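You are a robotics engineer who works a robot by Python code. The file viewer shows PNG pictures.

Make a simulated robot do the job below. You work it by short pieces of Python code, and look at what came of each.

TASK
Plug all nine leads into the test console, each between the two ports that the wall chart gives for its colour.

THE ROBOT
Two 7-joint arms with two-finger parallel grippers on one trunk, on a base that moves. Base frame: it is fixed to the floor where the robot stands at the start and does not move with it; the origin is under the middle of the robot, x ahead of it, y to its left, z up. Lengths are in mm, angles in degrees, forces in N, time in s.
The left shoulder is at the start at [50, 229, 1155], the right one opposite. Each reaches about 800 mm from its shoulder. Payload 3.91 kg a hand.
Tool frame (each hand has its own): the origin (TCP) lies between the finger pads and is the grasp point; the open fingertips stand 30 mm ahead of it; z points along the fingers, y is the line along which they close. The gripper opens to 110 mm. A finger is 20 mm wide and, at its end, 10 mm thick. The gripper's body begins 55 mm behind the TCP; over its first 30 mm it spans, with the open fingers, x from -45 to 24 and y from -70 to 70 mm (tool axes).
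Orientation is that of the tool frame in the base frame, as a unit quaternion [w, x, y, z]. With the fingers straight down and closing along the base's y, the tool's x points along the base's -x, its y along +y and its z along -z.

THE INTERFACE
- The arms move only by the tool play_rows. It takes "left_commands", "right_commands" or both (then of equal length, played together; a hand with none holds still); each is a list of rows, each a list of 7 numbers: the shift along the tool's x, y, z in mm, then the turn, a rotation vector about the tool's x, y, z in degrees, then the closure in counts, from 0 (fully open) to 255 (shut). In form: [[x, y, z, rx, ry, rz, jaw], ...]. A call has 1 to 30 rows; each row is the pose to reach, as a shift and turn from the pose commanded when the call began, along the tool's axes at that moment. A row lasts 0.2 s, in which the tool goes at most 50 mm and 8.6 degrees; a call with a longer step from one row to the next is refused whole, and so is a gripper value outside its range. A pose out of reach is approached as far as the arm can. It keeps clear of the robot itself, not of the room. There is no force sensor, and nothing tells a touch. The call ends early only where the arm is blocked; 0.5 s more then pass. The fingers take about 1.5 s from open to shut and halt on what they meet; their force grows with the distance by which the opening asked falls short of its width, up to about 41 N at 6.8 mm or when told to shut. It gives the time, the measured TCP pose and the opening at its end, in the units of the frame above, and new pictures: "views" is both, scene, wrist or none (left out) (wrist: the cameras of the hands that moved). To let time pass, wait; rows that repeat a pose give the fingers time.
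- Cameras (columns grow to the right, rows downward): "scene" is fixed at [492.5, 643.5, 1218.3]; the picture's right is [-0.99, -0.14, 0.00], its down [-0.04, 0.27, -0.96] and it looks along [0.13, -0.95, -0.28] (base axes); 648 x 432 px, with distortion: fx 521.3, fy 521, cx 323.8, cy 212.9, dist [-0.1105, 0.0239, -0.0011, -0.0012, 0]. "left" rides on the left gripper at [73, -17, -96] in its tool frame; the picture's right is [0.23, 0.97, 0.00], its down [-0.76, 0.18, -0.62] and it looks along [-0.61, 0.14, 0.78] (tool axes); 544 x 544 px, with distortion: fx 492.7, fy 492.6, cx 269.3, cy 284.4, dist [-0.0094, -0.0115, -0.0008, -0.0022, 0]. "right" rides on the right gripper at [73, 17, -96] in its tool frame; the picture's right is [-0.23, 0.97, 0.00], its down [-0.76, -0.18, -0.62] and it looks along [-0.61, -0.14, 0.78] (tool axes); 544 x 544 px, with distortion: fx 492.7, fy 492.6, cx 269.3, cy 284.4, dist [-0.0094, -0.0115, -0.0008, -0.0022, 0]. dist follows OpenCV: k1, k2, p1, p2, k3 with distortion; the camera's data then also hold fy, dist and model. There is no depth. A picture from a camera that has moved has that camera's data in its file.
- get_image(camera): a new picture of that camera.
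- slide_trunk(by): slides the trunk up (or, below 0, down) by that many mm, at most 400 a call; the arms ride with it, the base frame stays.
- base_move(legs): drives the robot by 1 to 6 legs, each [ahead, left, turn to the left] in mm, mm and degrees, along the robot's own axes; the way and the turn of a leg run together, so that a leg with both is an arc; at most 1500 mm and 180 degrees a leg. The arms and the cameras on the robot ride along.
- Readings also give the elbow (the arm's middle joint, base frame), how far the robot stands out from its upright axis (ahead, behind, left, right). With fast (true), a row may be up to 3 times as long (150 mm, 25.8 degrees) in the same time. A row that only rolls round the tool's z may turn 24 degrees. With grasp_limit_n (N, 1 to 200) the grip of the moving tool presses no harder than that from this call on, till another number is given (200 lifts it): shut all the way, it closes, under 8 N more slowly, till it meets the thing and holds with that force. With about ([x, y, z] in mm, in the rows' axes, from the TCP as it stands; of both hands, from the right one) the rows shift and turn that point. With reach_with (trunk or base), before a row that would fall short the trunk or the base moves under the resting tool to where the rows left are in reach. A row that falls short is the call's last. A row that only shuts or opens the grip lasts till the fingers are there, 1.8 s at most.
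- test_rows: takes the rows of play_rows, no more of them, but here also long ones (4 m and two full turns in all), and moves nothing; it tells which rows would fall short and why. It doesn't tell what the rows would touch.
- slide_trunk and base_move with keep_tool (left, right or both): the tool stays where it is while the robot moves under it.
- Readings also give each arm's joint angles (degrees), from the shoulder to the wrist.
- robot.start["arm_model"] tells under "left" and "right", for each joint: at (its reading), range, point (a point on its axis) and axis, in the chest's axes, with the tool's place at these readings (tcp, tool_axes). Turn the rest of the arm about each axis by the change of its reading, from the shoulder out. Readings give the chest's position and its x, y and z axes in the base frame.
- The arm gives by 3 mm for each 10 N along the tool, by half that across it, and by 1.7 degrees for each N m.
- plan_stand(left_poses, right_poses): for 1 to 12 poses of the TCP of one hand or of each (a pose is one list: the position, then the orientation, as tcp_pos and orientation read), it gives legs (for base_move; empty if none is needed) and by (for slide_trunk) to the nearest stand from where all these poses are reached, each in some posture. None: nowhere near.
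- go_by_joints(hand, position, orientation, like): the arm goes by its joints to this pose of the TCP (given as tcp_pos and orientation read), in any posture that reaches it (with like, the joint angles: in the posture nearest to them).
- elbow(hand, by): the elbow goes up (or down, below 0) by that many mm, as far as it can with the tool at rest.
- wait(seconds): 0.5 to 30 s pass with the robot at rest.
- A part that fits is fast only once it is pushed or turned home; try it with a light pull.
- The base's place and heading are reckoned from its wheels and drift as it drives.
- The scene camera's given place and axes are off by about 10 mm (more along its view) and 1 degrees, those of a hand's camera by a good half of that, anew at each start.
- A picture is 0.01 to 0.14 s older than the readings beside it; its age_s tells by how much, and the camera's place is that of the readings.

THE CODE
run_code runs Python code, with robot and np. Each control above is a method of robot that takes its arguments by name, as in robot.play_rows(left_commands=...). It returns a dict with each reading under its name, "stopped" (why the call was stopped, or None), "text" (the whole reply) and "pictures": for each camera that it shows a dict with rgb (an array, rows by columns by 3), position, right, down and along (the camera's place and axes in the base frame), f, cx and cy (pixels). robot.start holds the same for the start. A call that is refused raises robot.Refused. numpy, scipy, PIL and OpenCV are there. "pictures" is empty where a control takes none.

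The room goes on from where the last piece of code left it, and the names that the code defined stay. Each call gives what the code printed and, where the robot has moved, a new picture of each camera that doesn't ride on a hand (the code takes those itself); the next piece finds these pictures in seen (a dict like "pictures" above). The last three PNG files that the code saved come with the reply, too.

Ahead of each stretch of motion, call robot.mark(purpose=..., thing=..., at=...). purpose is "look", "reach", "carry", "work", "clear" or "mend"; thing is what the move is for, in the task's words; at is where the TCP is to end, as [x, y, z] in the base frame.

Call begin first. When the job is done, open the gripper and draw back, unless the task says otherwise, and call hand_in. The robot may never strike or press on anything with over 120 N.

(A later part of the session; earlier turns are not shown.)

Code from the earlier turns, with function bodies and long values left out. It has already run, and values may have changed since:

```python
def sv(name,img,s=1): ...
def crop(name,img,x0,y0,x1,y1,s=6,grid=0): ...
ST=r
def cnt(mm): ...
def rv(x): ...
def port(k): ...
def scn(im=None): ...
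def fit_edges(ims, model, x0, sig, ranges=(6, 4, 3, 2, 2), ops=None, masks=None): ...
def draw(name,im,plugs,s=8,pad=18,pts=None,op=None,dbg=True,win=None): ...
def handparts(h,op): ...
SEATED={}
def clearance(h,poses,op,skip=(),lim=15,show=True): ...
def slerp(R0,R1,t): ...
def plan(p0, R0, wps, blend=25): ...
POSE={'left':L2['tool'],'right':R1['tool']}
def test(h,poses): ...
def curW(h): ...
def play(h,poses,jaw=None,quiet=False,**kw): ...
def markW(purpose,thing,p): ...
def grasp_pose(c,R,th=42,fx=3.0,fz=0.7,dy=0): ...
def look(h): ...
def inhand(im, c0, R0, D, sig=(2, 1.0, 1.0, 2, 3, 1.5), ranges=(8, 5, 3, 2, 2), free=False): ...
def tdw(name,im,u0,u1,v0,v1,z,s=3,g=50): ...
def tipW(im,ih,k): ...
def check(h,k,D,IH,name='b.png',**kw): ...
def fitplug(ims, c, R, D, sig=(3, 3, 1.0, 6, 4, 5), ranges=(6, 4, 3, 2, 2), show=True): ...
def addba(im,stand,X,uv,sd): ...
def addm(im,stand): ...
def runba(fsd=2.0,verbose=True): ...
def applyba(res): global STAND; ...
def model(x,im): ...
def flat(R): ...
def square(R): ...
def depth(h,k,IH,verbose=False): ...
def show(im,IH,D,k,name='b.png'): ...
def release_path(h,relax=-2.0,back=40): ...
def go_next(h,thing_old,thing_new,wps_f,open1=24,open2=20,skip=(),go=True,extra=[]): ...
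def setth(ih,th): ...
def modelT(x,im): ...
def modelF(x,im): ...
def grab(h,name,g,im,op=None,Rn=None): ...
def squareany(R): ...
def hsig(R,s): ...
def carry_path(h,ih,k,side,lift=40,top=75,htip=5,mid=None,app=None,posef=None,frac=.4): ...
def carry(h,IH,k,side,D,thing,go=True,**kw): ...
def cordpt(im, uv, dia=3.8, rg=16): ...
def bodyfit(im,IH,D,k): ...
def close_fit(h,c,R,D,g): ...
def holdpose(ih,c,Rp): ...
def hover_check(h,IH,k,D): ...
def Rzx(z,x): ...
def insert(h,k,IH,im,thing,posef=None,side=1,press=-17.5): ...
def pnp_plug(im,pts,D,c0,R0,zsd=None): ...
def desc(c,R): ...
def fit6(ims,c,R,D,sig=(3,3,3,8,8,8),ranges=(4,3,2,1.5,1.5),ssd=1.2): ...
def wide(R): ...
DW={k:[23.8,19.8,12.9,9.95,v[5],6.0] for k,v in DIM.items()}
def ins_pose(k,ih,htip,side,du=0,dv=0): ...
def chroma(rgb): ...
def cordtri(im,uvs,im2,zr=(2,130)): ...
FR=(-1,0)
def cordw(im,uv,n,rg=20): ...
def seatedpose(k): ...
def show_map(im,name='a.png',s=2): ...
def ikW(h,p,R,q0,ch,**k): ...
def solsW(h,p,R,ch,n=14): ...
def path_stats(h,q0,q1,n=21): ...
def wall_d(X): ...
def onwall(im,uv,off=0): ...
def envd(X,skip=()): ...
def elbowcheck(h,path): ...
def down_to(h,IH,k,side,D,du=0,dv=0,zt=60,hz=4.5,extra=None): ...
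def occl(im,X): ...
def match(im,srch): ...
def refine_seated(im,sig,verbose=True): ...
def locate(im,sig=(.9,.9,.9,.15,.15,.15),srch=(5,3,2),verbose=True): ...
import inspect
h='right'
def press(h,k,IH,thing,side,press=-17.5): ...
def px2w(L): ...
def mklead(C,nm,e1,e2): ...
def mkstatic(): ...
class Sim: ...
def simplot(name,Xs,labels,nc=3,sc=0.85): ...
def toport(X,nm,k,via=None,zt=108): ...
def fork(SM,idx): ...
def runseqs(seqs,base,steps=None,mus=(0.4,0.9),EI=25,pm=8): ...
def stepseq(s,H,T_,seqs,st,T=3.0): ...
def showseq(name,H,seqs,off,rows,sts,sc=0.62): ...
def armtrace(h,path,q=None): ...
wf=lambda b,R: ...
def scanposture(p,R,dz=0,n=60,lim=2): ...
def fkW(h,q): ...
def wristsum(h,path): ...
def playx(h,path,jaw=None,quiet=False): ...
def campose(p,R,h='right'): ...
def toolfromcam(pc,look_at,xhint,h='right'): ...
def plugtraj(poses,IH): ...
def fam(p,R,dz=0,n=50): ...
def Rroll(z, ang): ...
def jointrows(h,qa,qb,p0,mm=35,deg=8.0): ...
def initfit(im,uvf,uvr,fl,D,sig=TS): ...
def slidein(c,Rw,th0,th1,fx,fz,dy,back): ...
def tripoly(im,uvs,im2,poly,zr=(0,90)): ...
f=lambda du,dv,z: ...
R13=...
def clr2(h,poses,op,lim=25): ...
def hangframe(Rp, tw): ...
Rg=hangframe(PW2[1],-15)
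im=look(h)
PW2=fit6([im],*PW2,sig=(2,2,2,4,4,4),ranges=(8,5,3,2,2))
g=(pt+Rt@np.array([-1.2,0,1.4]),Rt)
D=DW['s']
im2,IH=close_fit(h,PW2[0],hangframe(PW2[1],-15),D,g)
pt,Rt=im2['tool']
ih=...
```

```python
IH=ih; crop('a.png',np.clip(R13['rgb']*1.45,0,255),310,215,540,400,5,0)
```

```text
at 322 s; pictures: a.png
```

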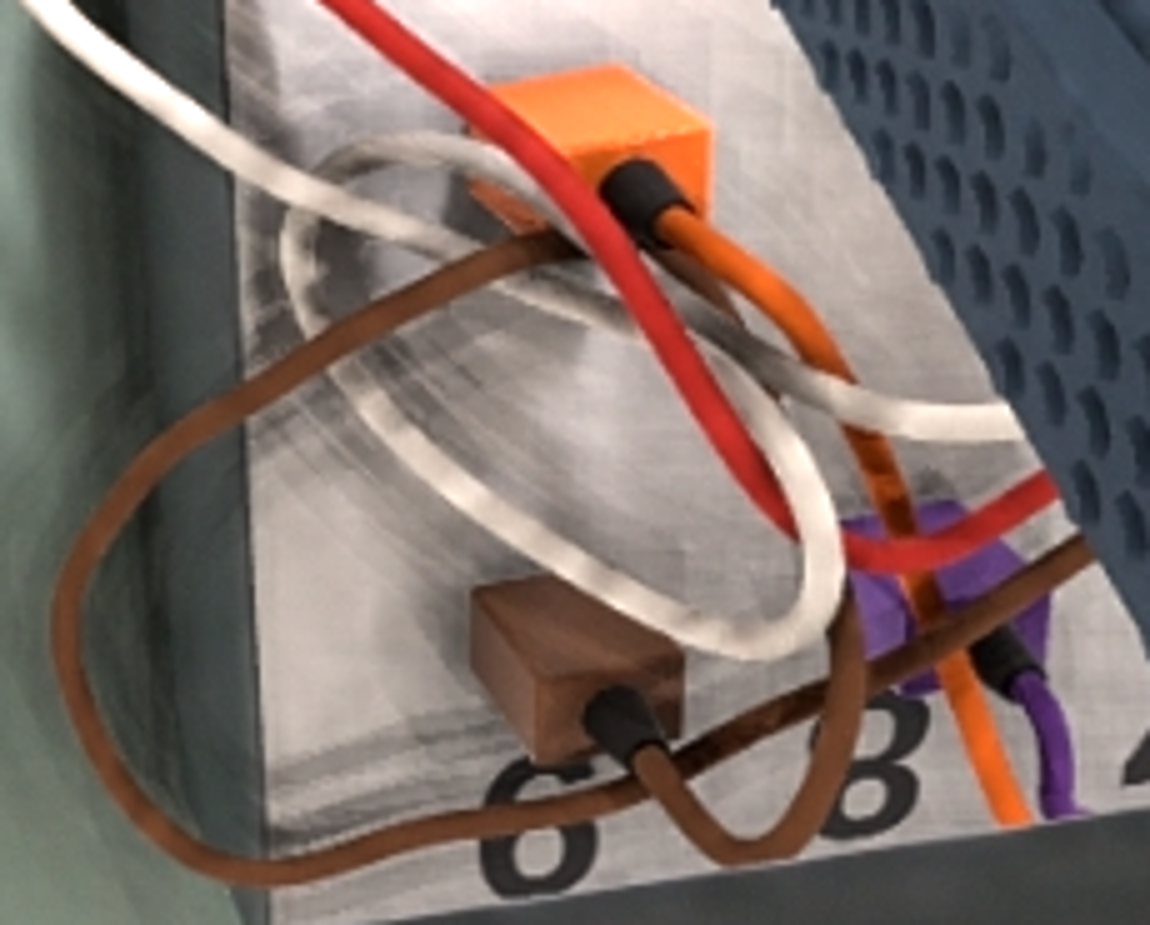

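```python
POSE[h]=curW(h); k='5'; p,R=POSE[h]; Rv=Rzx((0.25,0,-1),(-1,0,0)); Ru=Rzx((0.1,-0.1,-1),(-1,0.1,0))
path=plan(p,R,[(p+[-14,3,45],R,20,20),(np.array([-135,-305,60.]),slerp(R,Ru,0.8),30,40),(np.array([-10,-285,135.]),Ru,35,45),(np.array([25,-150,142.]),Rv,30)])
rest=plan(*path[-1],[(port(k)+[-18,0,135],Rv,22)]); dn=plan(*rest[-1],[(*ins_pose(k,IH,50,FR),25),(*ins_pose(k,IH,-17,FR),20)])
wristsum(h,path+rest+dn); clr2(h,path,19); clearance(h,path[6:]+rest+[ins_pose(k,IH,-10,FR)],19,lim=30); r=test(h,path+rest+dn); print(len(path))
if 'every row' in r['text']:
    markW('carry','white lead, to port 5',ins_pose(k,IH,4,FR)[0]); playx(h,path); im=look(h); sv('a.png',np.clip(im['rgb']*1.25,0,255),1.7)
    s=scn(); crop('b.png',np.clip(s['rgb']*1.25,0,255),310,140,470,260,6,10)
```

```text
q5 11..70 q6 -94..-72 q7 50..102 q3 -93..-73 q4 104..131 maxstep 11 err 0.1 elbow-wall 27 fore 42 [ 57.  27. -92. 107.  21. -79.  89.]
clear2 {'tips-table': (14.9, 0), 'fing-table': (18.9, 0), 'body-table': (24.5, 0)}
clear {'tips-console': (5.4, 16), 'fing-s6': (19.0, 16), 'tips-s6': (19.4, 16), 'tips-s4': (19.7, 16), 'fing-s4': (19.7, 16), 'fing-console': (25.1, 16), 'fing-sE': (27.6, 16)}
test: every row is in reach
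15
right at [  26.5 -152.4  144.6] err [ 1.5 -2.4  2.6] [ 0.2 -0.2 -0.2] open 18.9 q [ 67  50 -73 112  64 -87  59] elb [-191. -396.  311.] chz 1264.9 t 325.9
at 326 s; pictures: scene, a.png, b.png
```

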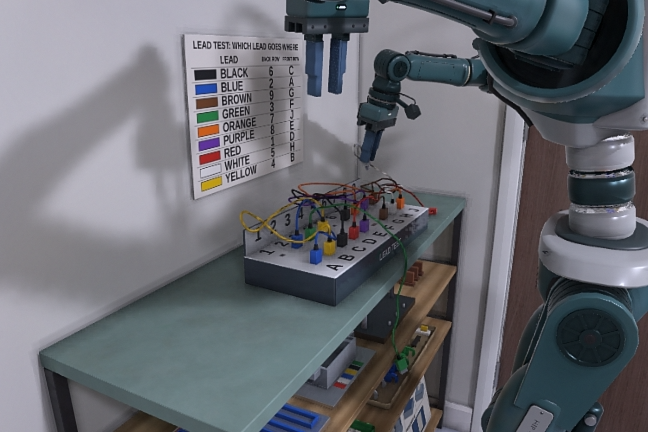

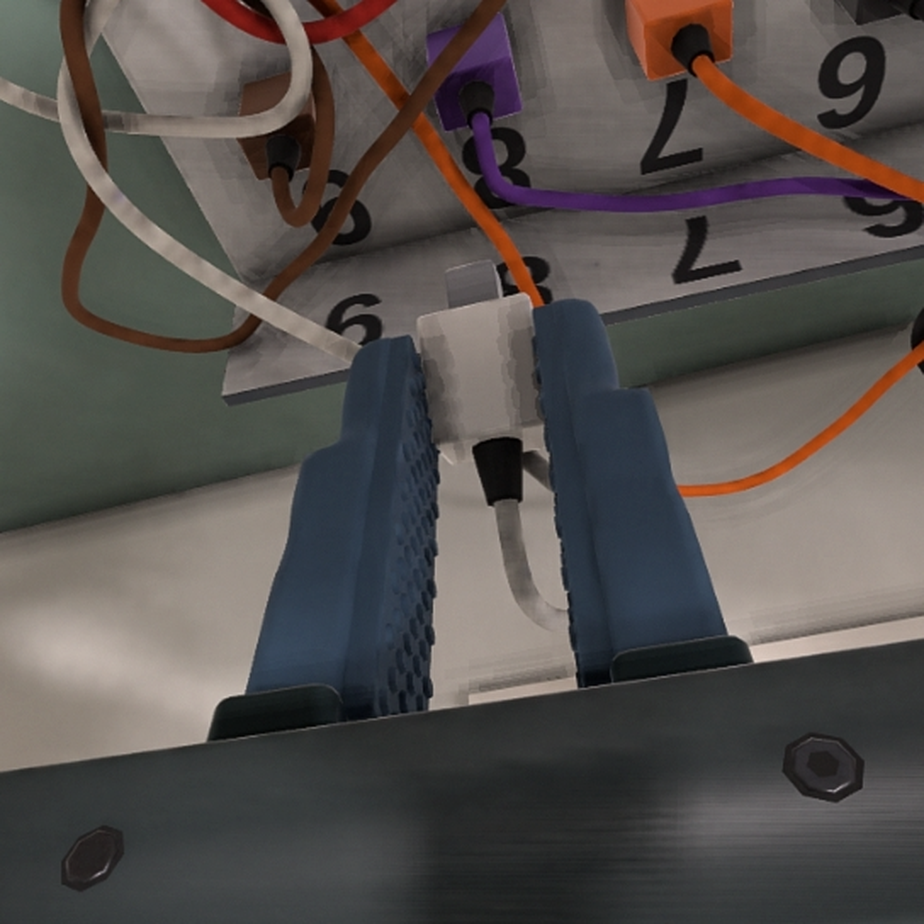

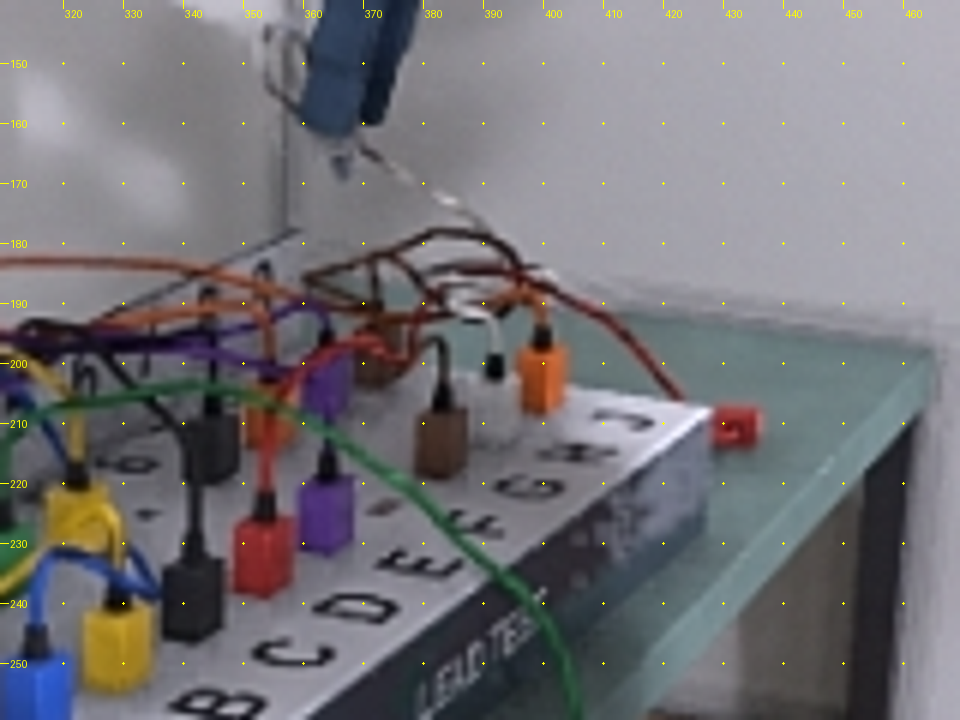

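```python
print([ (np.round(p,0)) for p,R in rest])
im=look(h); s_=scn()
sv('a.png',im['rgb'],2); sv('b.png',s_['rgb'],2)
```

```text
[array([  24., -129.,  141.]), array([  23., -107.,  140.]), array([ 22., -86., 139.]), array([ 20., -64., 138.]), array([ 19., -43., 137.]), array([ 18., -21., 136.]), array([ 17.,   0., 135.])]
at 326 s; pictures: a.png, b.png
```

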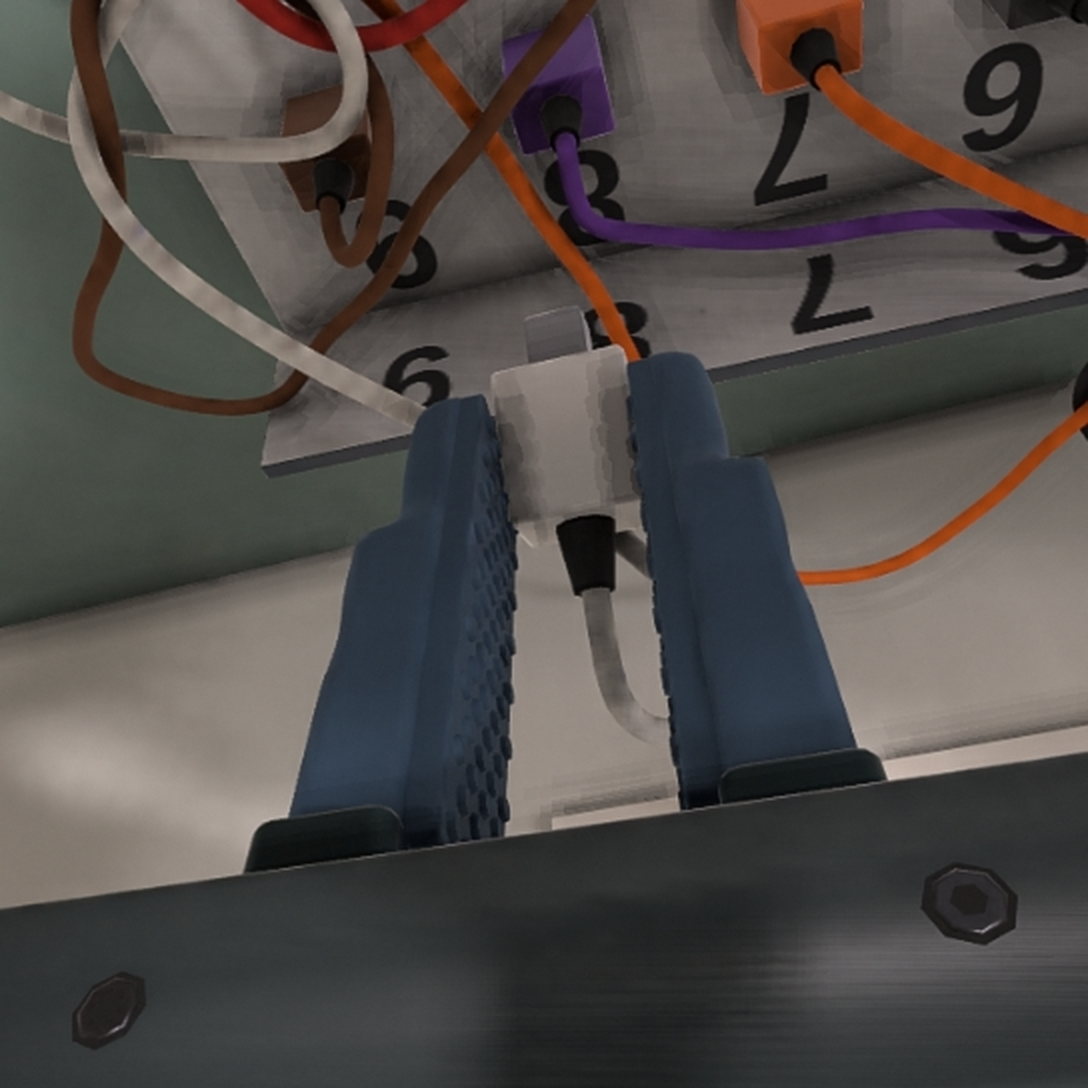

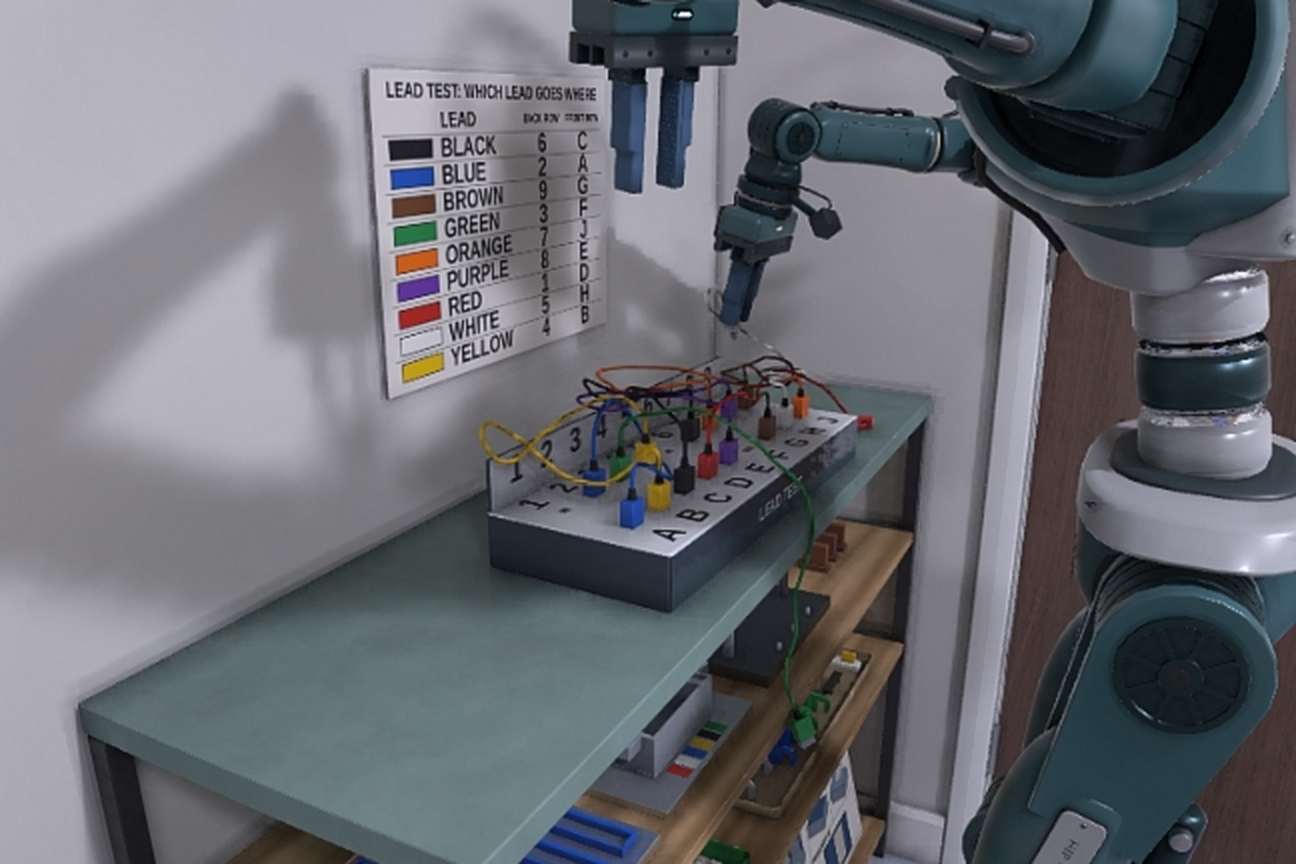

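```python
markW('carry','white lead, to port 5',port('5')+[-18,0,25])
playx(h,rest); im=look(h); locate(im); show_map(im)
s_=scn(); crop('b.png',s_['rgb'],230,130,450,260,5)
```

```text
right at [ 18.6  -2.2 135. ] err [ 1.5 -2.2 -0. ] [ 0.2 -0.2 -0.3] open 18.9 q [ 68  25 -77 104  58 -94  75] elb [-120. -285.  287.] chz 1265.3 t 327.9
locate [-0.63  0.53  0.48  0.05  0.02 -0.03] sd [0.42 0.35 0.55 0.13 0.14 0.11] g3:0.5 g5:0.5 p5:0.1 g7:0.4
 +seated ['3', '4', '6', '7'] [-1.13  0.65  1.12  0.03  0.03 -0.05] sd [0.35 0.32 0.36]
at 328 s; pictures: scene, a.png, b.png
```

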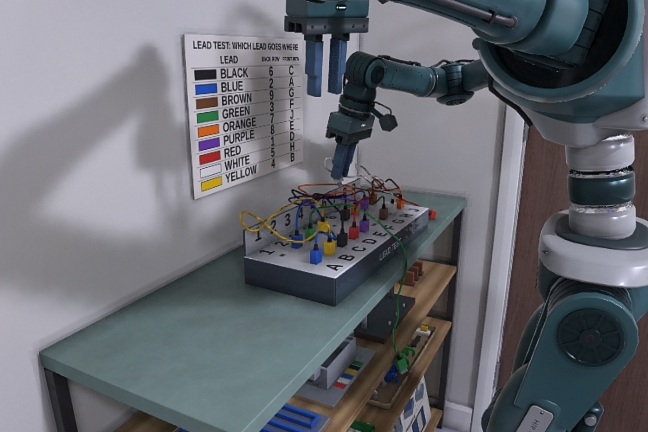

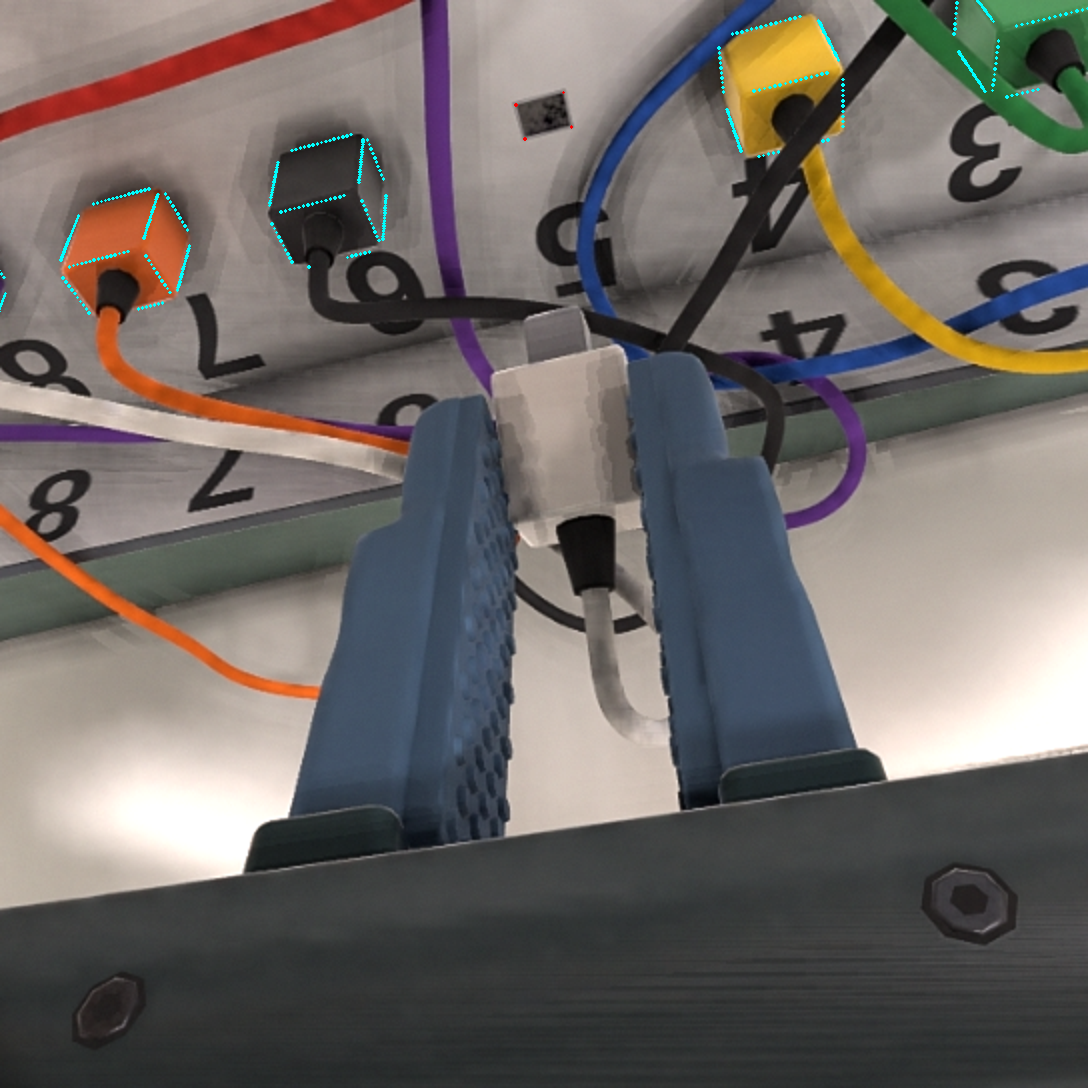

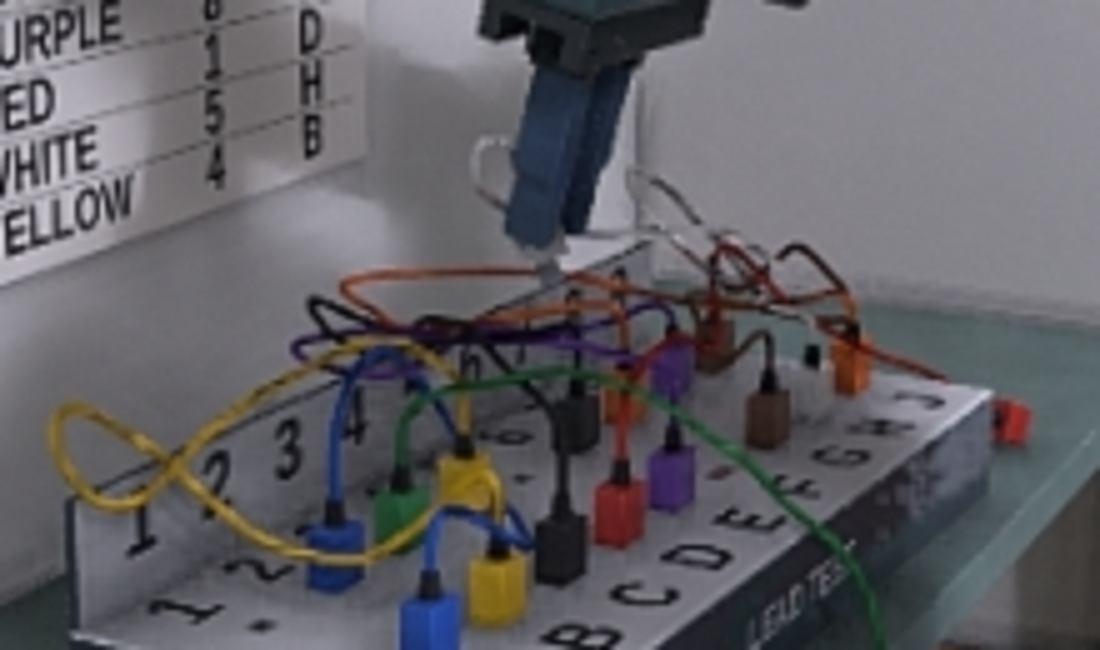

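```python
iL=look('left'); locate(iL); sv('a.png',iL['rgb'],2)
tdw('b.png',im,-40,110,-100,120,55,s=4,g=20)
```

```text
locate [-0.15 -0.13  0.63 -0.01  0.   -0.07] sd [0.6  0.57 0.59 0.09 0.1  0.07] gB:0.1 gC:0.1 gD:0.1 g1:0.2 p1:0.2 g2:0.1 g3:0.1 g4:0.1 p5:0.2
at 328 s; pictures: a.png, b.png
```

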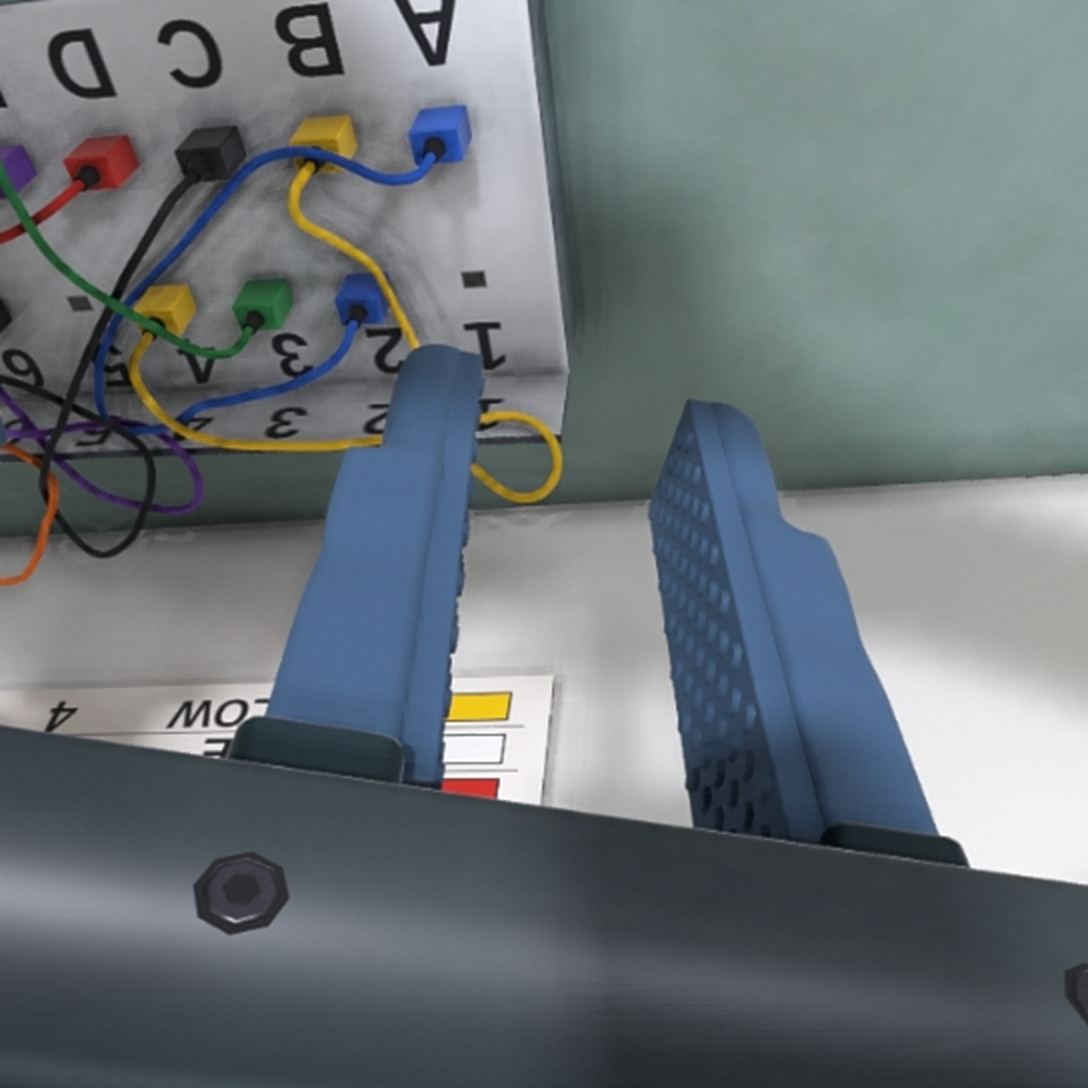

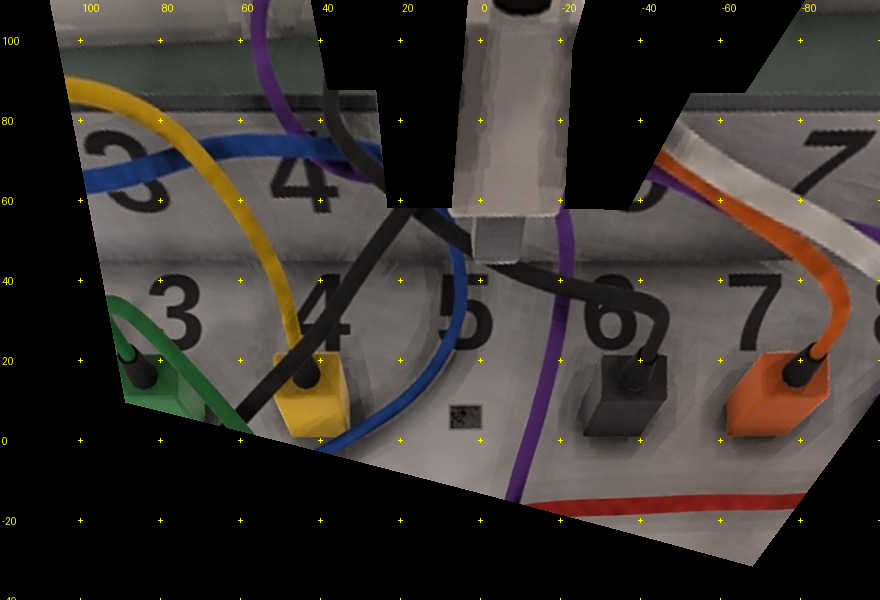

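```python
print('purple');cordtri(im,[(217,10),(219,60),(221,100),(226,140),(237,183)],s_)
print('red');cordtri(im,[(10,58),(100,32),(190,4)],s_)
print('blue');cordtri(im,[(372,10),(325,55),(298,100),(295,140)],iL)
print('blackC');tripoly(im,[(450,12),(425,45),(380,105),(345,158)],iL,[(98,87),(75,115),(55,150),(40,190),(26,225),(22,250)])
print('black6');tripoly(im,[(260,156),(300,162),(350,178),(385,205)],iL,[(0,190),(35,203),(60,215),(76,235),(72,260)])
print('green');cordtri(iL,[(5,95),(18,118),(35,138),(60,155),(85,168),(110,177)],s_)
print('redL');cordtri(iL,[(5,117),(20,110),(33,98)],s_)
for z in (60,16,4.5,-10):
    p,R=ins_pose('5',IH,z,FR); hp=handparts(h,19)
    print(z,p.round(),{n:(np.round((p+X@R.T).min(0)),np.round((p+X@R.T).max(0))) for n,X in hp.items() if n in('tips','cam','body')})
```

```text
purple
(217, 10) by width [ -3. -12.  31.] | cands [([-24.0, -5.0, 82.0], np.float64(0.07)), ([-14.0, -8.0, 57.0], np.float64(0.05))]
(219, 60) by width [ 13. -17.  35.] | cands [([1.0, -13.0, 57.0], np.float64(0.09))]
(221, 100) by width [ 30. -22.  31.] | cands [([15.0, -17.0, 56.0], np.float64(0.08)), ([9.0, -15.0, 66.0], np.float64(0.03))]
(226, 140) by width [ 59. -28.  17.] | cands [([30.0, -20.0, 58.0], np.float64(0.11))]
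(237, 183) by width [ 72. -26.  33.] | cands [([52.0, -22.0, 57.0], np.float64(0.1)), ([54.0, -22.0, 54.0], np.float64(0.1))]
red
(10, 58) by width [-10. -85.  41.] | cands [([-12.0, -81.0, 46.0], np.float64(0.23)), ([-21.0, -69.0, 68.0], np.float64(0.22)), ([-11.0, -84.0, 42.0], np.float64(0.17))]
(100, 32) by width [-18. -44.  59.] | cands [([-17.0, -44.0, 58.0], np.float64(0.1)), ([-24.0, -37.0, 76.0], np.float64(0.06))]
(190, 4) by width [-53.   1. 144.] | cands [([-5.0, -22.0, 25.0], np.float64(0.2)), ([-1.0, -24.0, 15.0], np.float64(0.18)), ([-13.0, -18.0, 46.0], np.float64(0.12))]
blue
(372, 10) by width [ 33.  47. -16.] | cands [([22.0, 44.0, 8.0], np.float64(0.22))]
(325, 55) by width [ 53.  23. -25.] | cands []
(298, 100) by width [ 72.   6. -21.] | cands [([54.0, 8.0, 7.0], np.float64(0.24))]
(295, 140) by width [49.  4. 42.] | cands [([67.0, 3.0, 18.0], np.float64(0.24))]
blackC
(450, 12) [[2, 58, 62]]
(425, 45) [[10, 51, 62]]
(380, 105) [[28, 36, 62]]
(345, 158) [[46, 22, 64]]
black6
(260, 156) [[39, -9, 60], [37, -9, 63], [35, -8, 66]]
(300, 162) [[41, 5, 66], [39, 5, 68], [37, 6, 70], [36, 6, 72], [34, 6, 74], [33, 6, 76]]
(350, 178) [[59, 23, 60], [57, 23, 62], [56, 23, 64], [55, 22, 65], [53, 22, 66], [52, 22, 68], [51, 22, 70]]
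(385, 205) [[76, 35, 62]]
green
(5, 95) by width [ -2. -45. -51.] | cands [([-42.0, 31.0, 52.0], np.float64(0.06))]
(18, 118) by width [ 29. -52. -64.] | cands []
(35, 138) by width [ 32. -15. -24.] | cands [([-11.0, 48.0, 65.0], np.float64(0.05))]
(60, 155) by width [35. 26.  9.] | cands [([7.0, 60.0, 61.0], np.float64(0.08)), ([5.0, 62.0, 65.0], np.float64(0.06))]
(85, 168) by width [ 135.  -44. -135.] | cands []
(110, 177) by width [ 85.  45. -29.] | cands [([66.0, 63.0, 3.0], np.float64(0.1)), ([37.0, 90.0, 51.0], np.float64(0.07)), ([35.0, 91.0, 53.0], np.float64(0.07))]
redL
(5, 117) by width [  3. -27. -11.] | cands [([-19.0, 12.0, 40.0], np.float64(0.26)), ([-29.0, 30.0, 63.0], np.float64(0.2)), ([-13.0, 1.0, 25.0], np.float64(0.19))]
(20, 110) by width [ 1456. -2434. -3426.] | cands [([-26.0, 32.0, 44.0], np.float64(0.23)), ([-37.0, 49.0, 69.0], np.float64(0.17)), ([-54.0, 78.0, 109.0], np.float64(0.09))]
(33, 98) by width [-32.  42.  36.] | cands [([-19.0, 21.0, 4.0], np.float64(0.27)), ([-39.0, 54.0, 54.0], np.float64(0.26)), ([-47.0, 68.0, 75.0], np.float64(0.19))]
60 [ 14.  -0. 106.] {'tips': (array([  9., -20.,  75.]), array([ 39.,  19., 108.])), 'body': (array([-65., -52., 135.]), array([ 17.,  51., 209.])), 'cam': (array([-139.,   -4.,  123.]), array([-92.,  40., 169.]))}
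16 [14. -0. 62.] {'tips': (array([  9., -20.,  31.]), array([39., 19., 64.])), 'body': (array([-65., -52.,  91.]), array([ 17.,  51., 165.])), 'cam': (array([-139.,   -4.,   79.]), array([-92.,  40., 125.]))}
4.5 [14. -0. 50.] {'tips': (array([  9., -20.,  20.]), array([39., 19., 52.])), 'body': (array([-65., -52.,  80.]), array([ 17.,  51., 154.])), 'cam': (array([-139.,   -4.,   67.]), array([-92.,  40., 114.]))}
-10 [14. -0. 36.] {'tips': (array([  9., -20.,   5.]), array([39., 19., 38.])), 'body': (array([-65., -52.,  65.]), array([ 17.,  51., 139.])), 'cam': (array([-139.,   -4.,   53.]), array([-92.,  40.,  99.]))}
at 328 s; pictures: none, as the robot has not moved
```

```python
POSE[h]=im['tool']
f=lambda du,dv,z: ins_pose(k,IH,z,FR,du,dv)
print('tip now',tipW(im,IH,k))
path=plan(*POSE[h],[(*f(-16,13,62),22,20),(*f(-15,13,19),16,8),(*f(-6,2,12),10,5),(*f(0,0,4.5),8)])
clearance(h,path+[f(0,0,-10)],ST[h+'_opening']);r=test(h,path+[f(0,0,-17)]);wristsum(h,path)
print(len(path))
if 'every row' in r['text']:
    playx(h,path); im,ih=hover_check(h,IH,k,D); show_map(im)
```

```text
tip now [-14.05  -0.46  86.87]
clear {'tips-console': (5.4, 8)}
test: every row is in reach
q5 23..48 q6 -92..-81 q7 80..90 q3 -92..-81 q4 109..115 maxstep 11 err 0.2 elbow-wall 184 fore 199 [ 59.  27. -92. 109.  23. -81.  89.]
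8
right at [14.3 -0.2 49.2] err [ 0.5  0.1 -1.1] [0.  0.2 0.4] open 18.8 q [ 59  28 -91 109  23 -81  88] elb [-146. -295.  242.] chz 1265.4 t 330.3
locate [-0.83 -0.03 -0.34 -0.02  0.02 -0.04] sd [0.65 0.26 0.43 0.14 0.15 0.14] p5:0.2 g7:1.1
 +seated ['E', '4', '6', '7'] [-1.56 -0.06  0.17  0.14  0.1  -0.08] sd [0.29 0.17 0.19]
inhand corr [-0.27  0.01  0.77  0.   -0.13 -0.01] sd [0.39 0.16 0.76 0.47 0.75 0.48] rms 0.40 | centre [-2.95  0.08 31.1 ] tip [ 9.93 -0.13 48.94] theta 35.8
tip [-0.42 -1.24  3.78] refit [-1.24 -1.25  4.05]
at 330 s; pictures: scene, b.png, a.png
```

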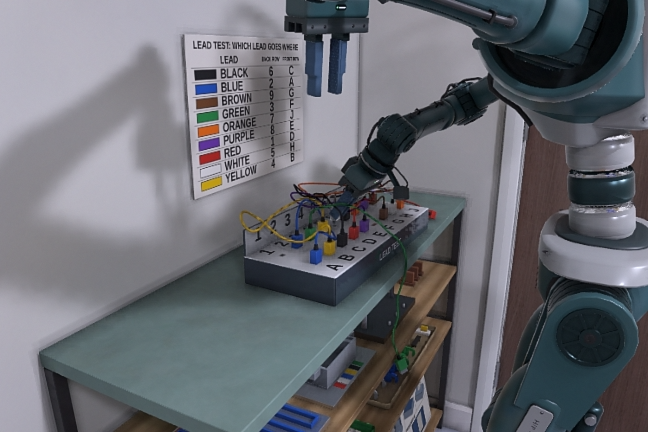

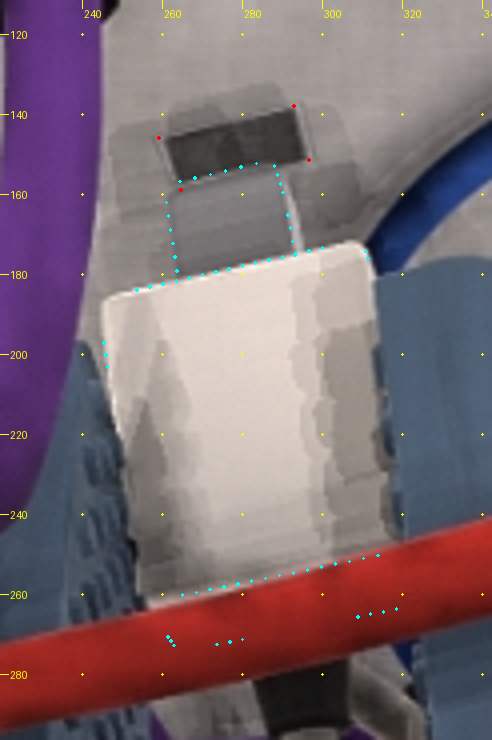

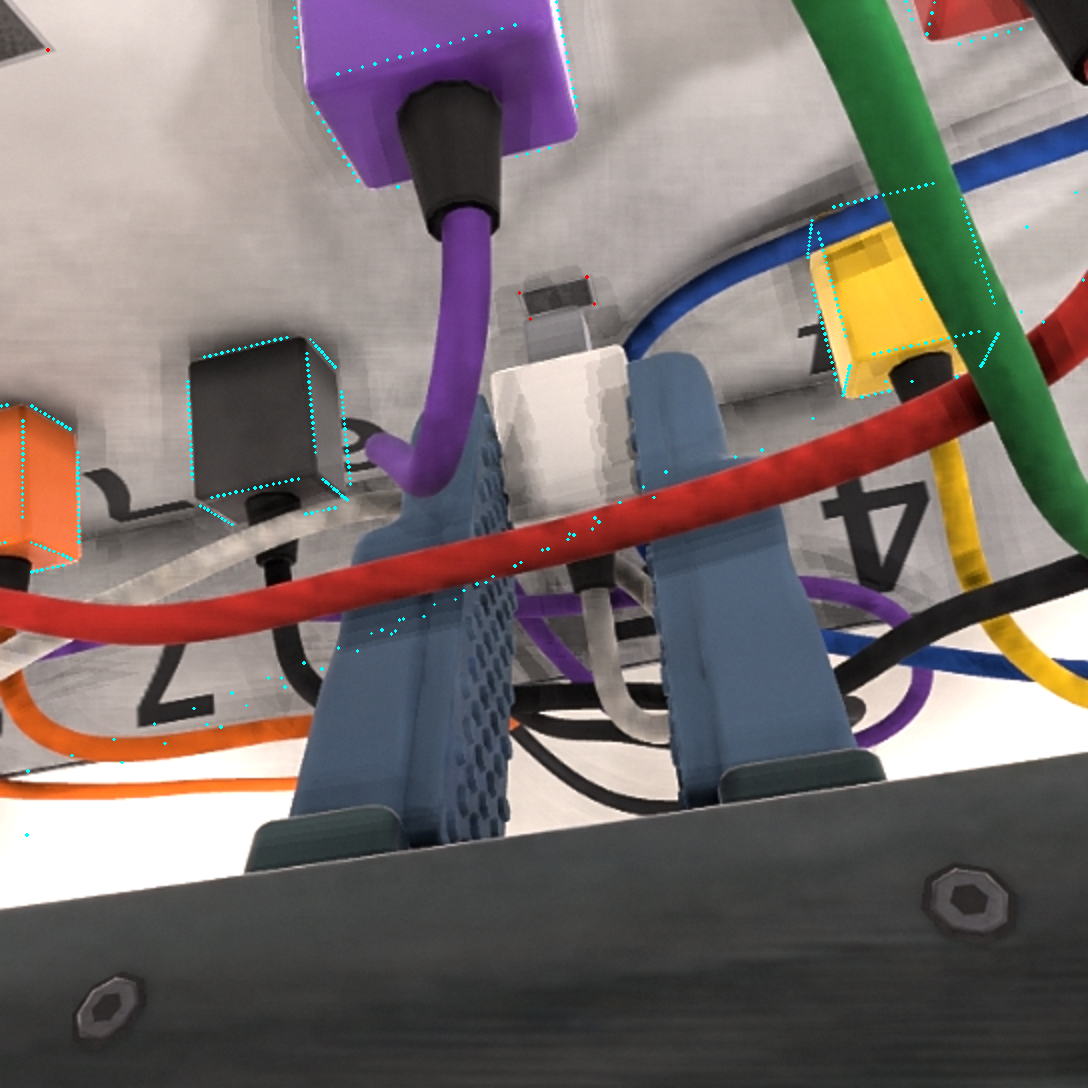

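```python
IH=(0.35*IH[0]+0.65*ih[0],slerp(IH[1],ih[1],0.65))
ok,im=insert(h,k,IH,im,'white lead',side=FR); show(im,IH,D,k); show_map(im)
```

```text
tip [-0.71 -0.08 -2.39] cmd [-0.  0. -5.] nfeat 1 open 18.8
  tip [-0.88 -0.02 -9.65] cmd [ -0.    0.  -17.5] nfeat 1 open 18.8
NOT HOME
at 332 s; pictures: scene, b.png, a.png
```

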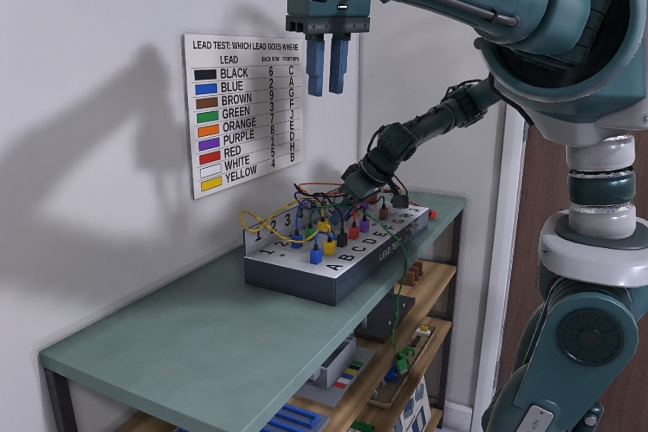

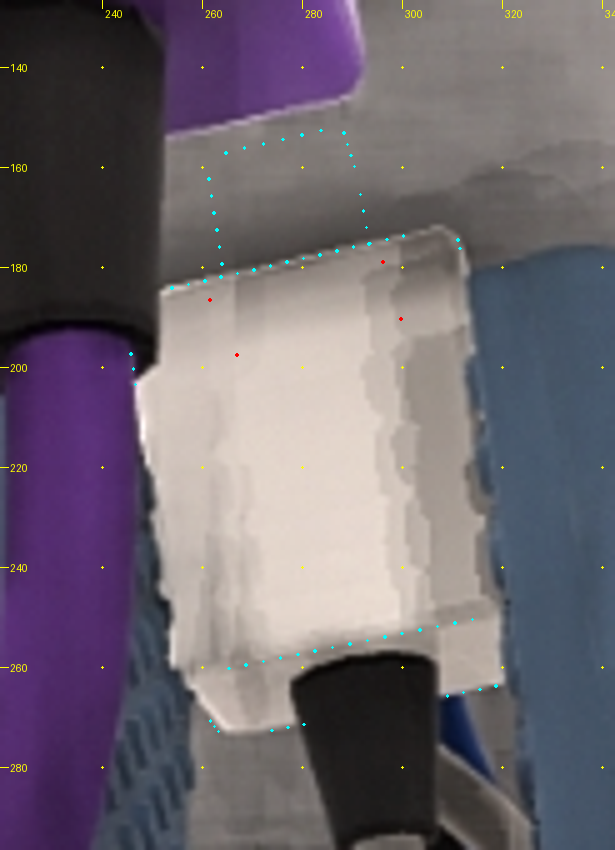

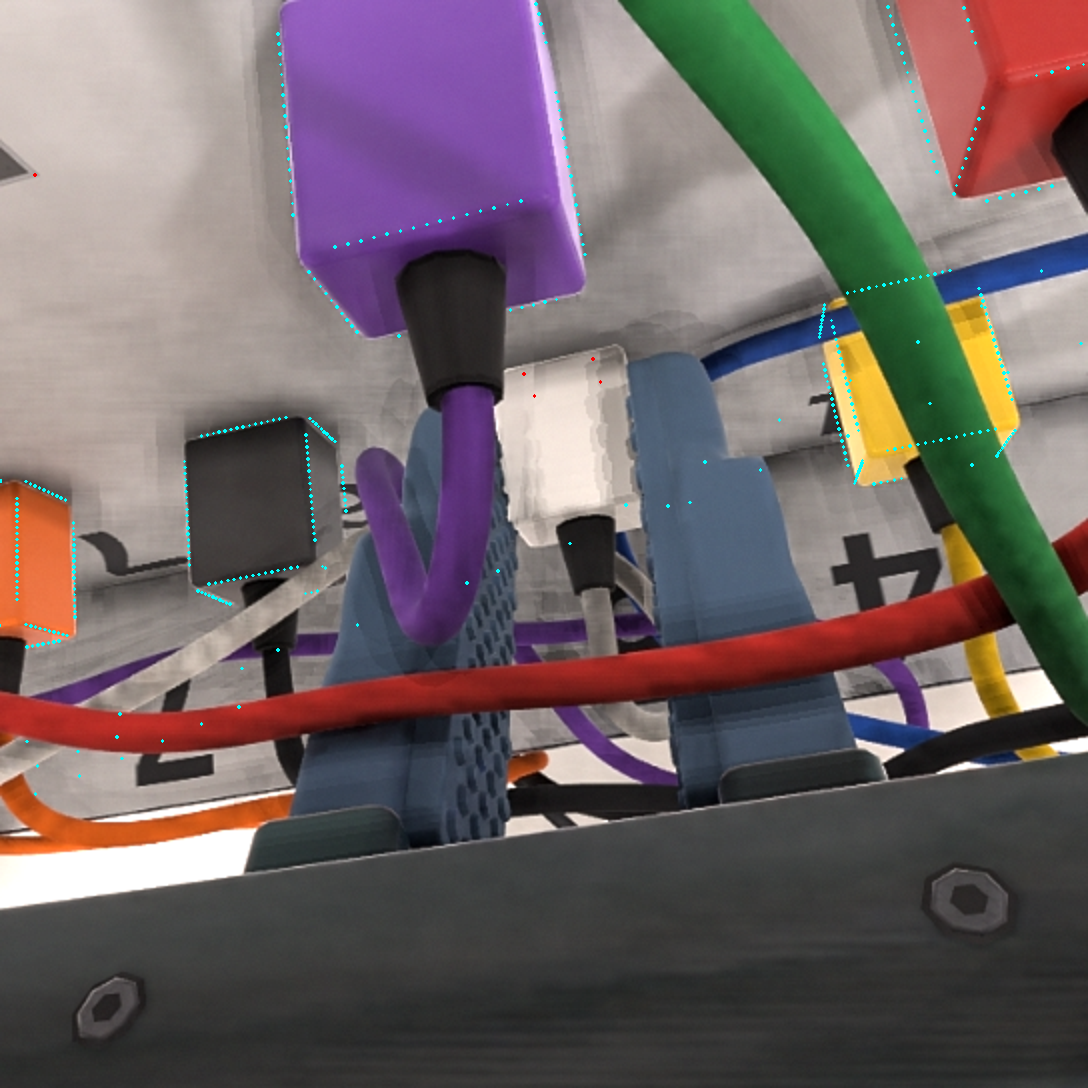

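```python
t=tipW(im,IH,k)
play(h,plan(*POSE[h],[(*ins_pose(k,IH,t[2]+2.0,FR),5)]),quiet=True)
im2,t2=depth(h,k,IH); print(t,t2); show(im2,IH,D,k); show_map(im2)
```

```text
tip [-0.94 -0.06 -9.65] cmd [-0.    0.   -7.65] nfeat 1 open 18.8
[-0.88 -0.02 -9.65] [-0.94 -0.06 -9.65]
at 333 s; pictures: scene, b.png, a.png
```

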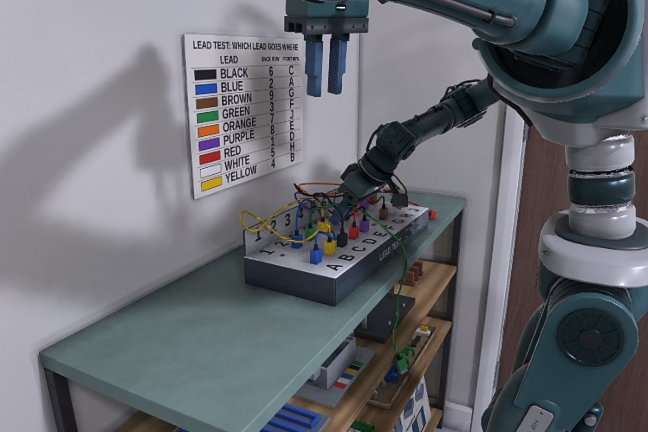

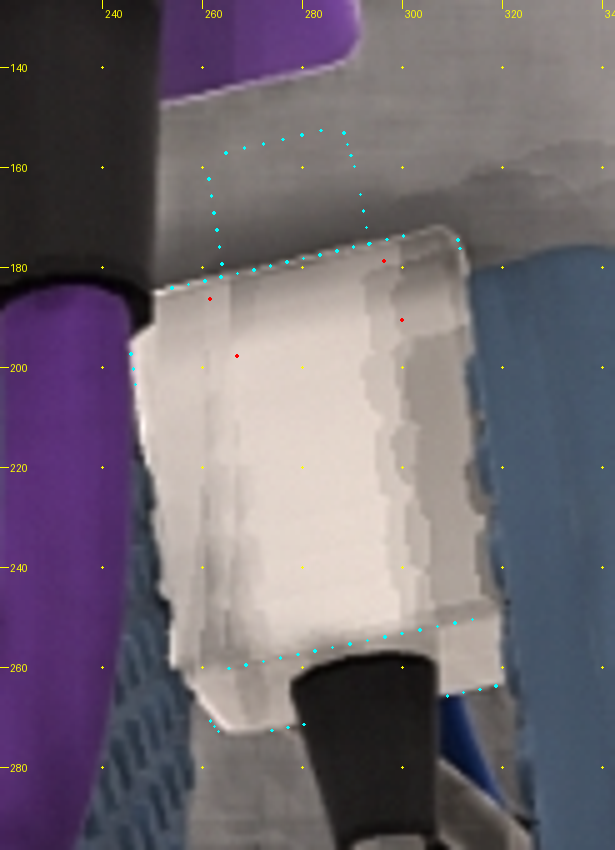

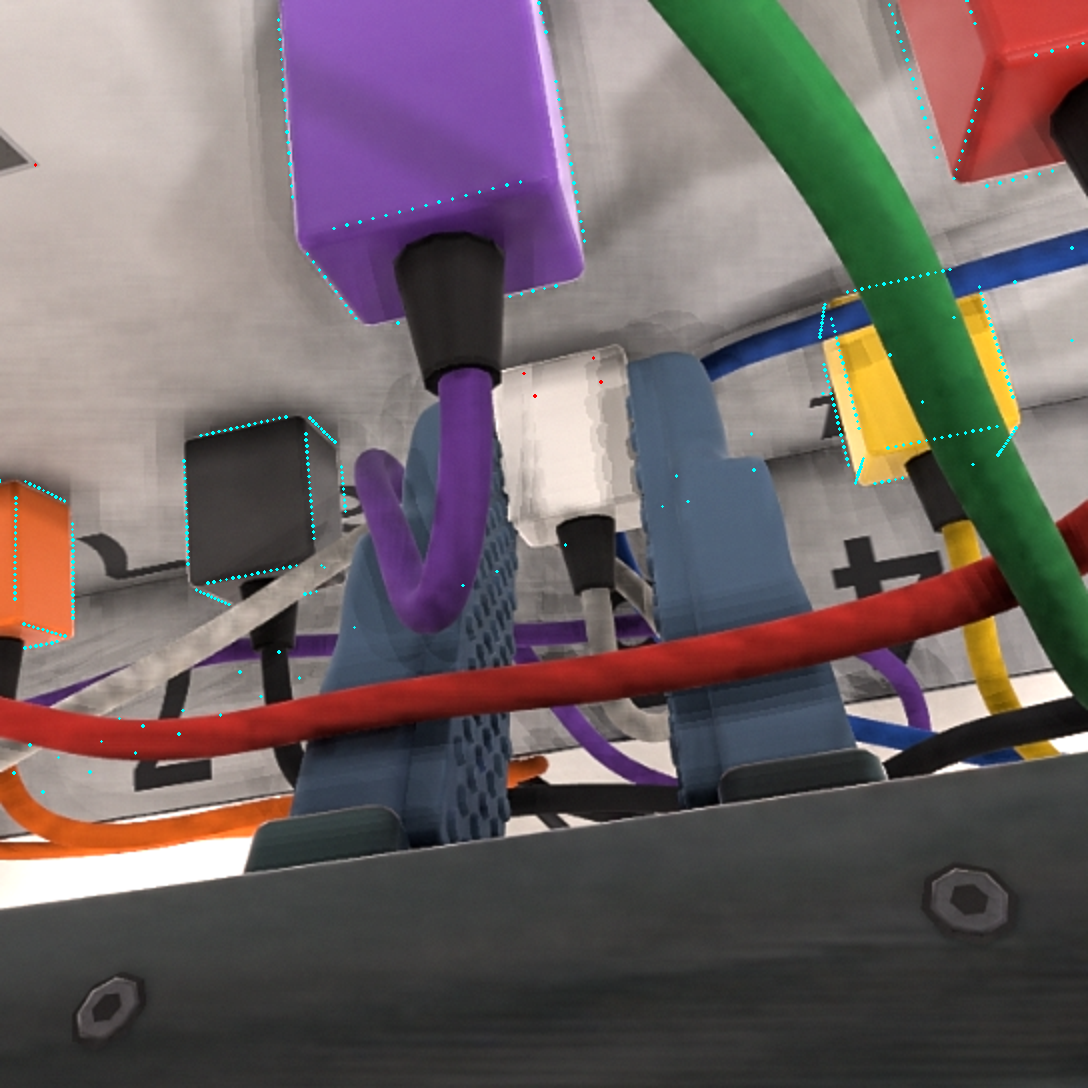

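```python
SEATED['5']=SEATED['H'] if not isinstance(SEATED['H'],str) else 'white'
print(SEATED)
p1,R_,back=release_path(h,back=50)
markW('clear','white lead',back)
play(h,[(p1,R_)],cnt(26),quiet=True); playx(h,plan(p1,R_,[(back,R_,16)]))
im=look(h); locate(im); show_map(im)
s_=scn(); crop('b.png',s_['rgb'],230,130,470,270,5)
c,R=seatedpose('5')
x,s,e=fit_edges([im],lambda x,im_:(c+[x[0],x[1],x[2]],R,[23.8,14,19.8,0.01,6,6]) ,np.zeros(3),(0.2,0.2,2),ranges=(4,3,2,2)); print('white in 5 offset',x,s,e)
```

```text
{'E': 'purple', 'B': 'yellow', 'A': 'blue', '3': 'green', '2': 'blue', '4': 'yellow', '6': 'black', '8': 'purple', '7': 'orange', 'C': 'black', 'J': 'orange', '9': 'brown', 'G': 'brown', 'H': 'white', 'D': 'red', '5': 'white'}
right at [-15.   -0.1  82.6] err [-0.1  0.5  1.1] [-0.1 -0.1  0.1] open 25.6 q [ 61  28 -91 118  24 -89  91] elb [-147. -300.  251.] chz 1263.8 t 335.1
locate [-0.62 -0.59 -0.19  0.01  0.   -0.04] sd [0.44 0.38 0.49 0.13 0.14 0.13] pF:0.4 g3:0.5
 +seated ['E', '3', '4', '6', '7', '5'] [-0.64 -0.61 -0.22  0.01  0.12 -0.12] sd [0.28 0.22 0.23]
white in 5 offset [-0.06  0.02  0.28] [0.2  0.07 0.18] 0.39973939348210036
at 335 s; pictures: scene, a.png, b.png
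```

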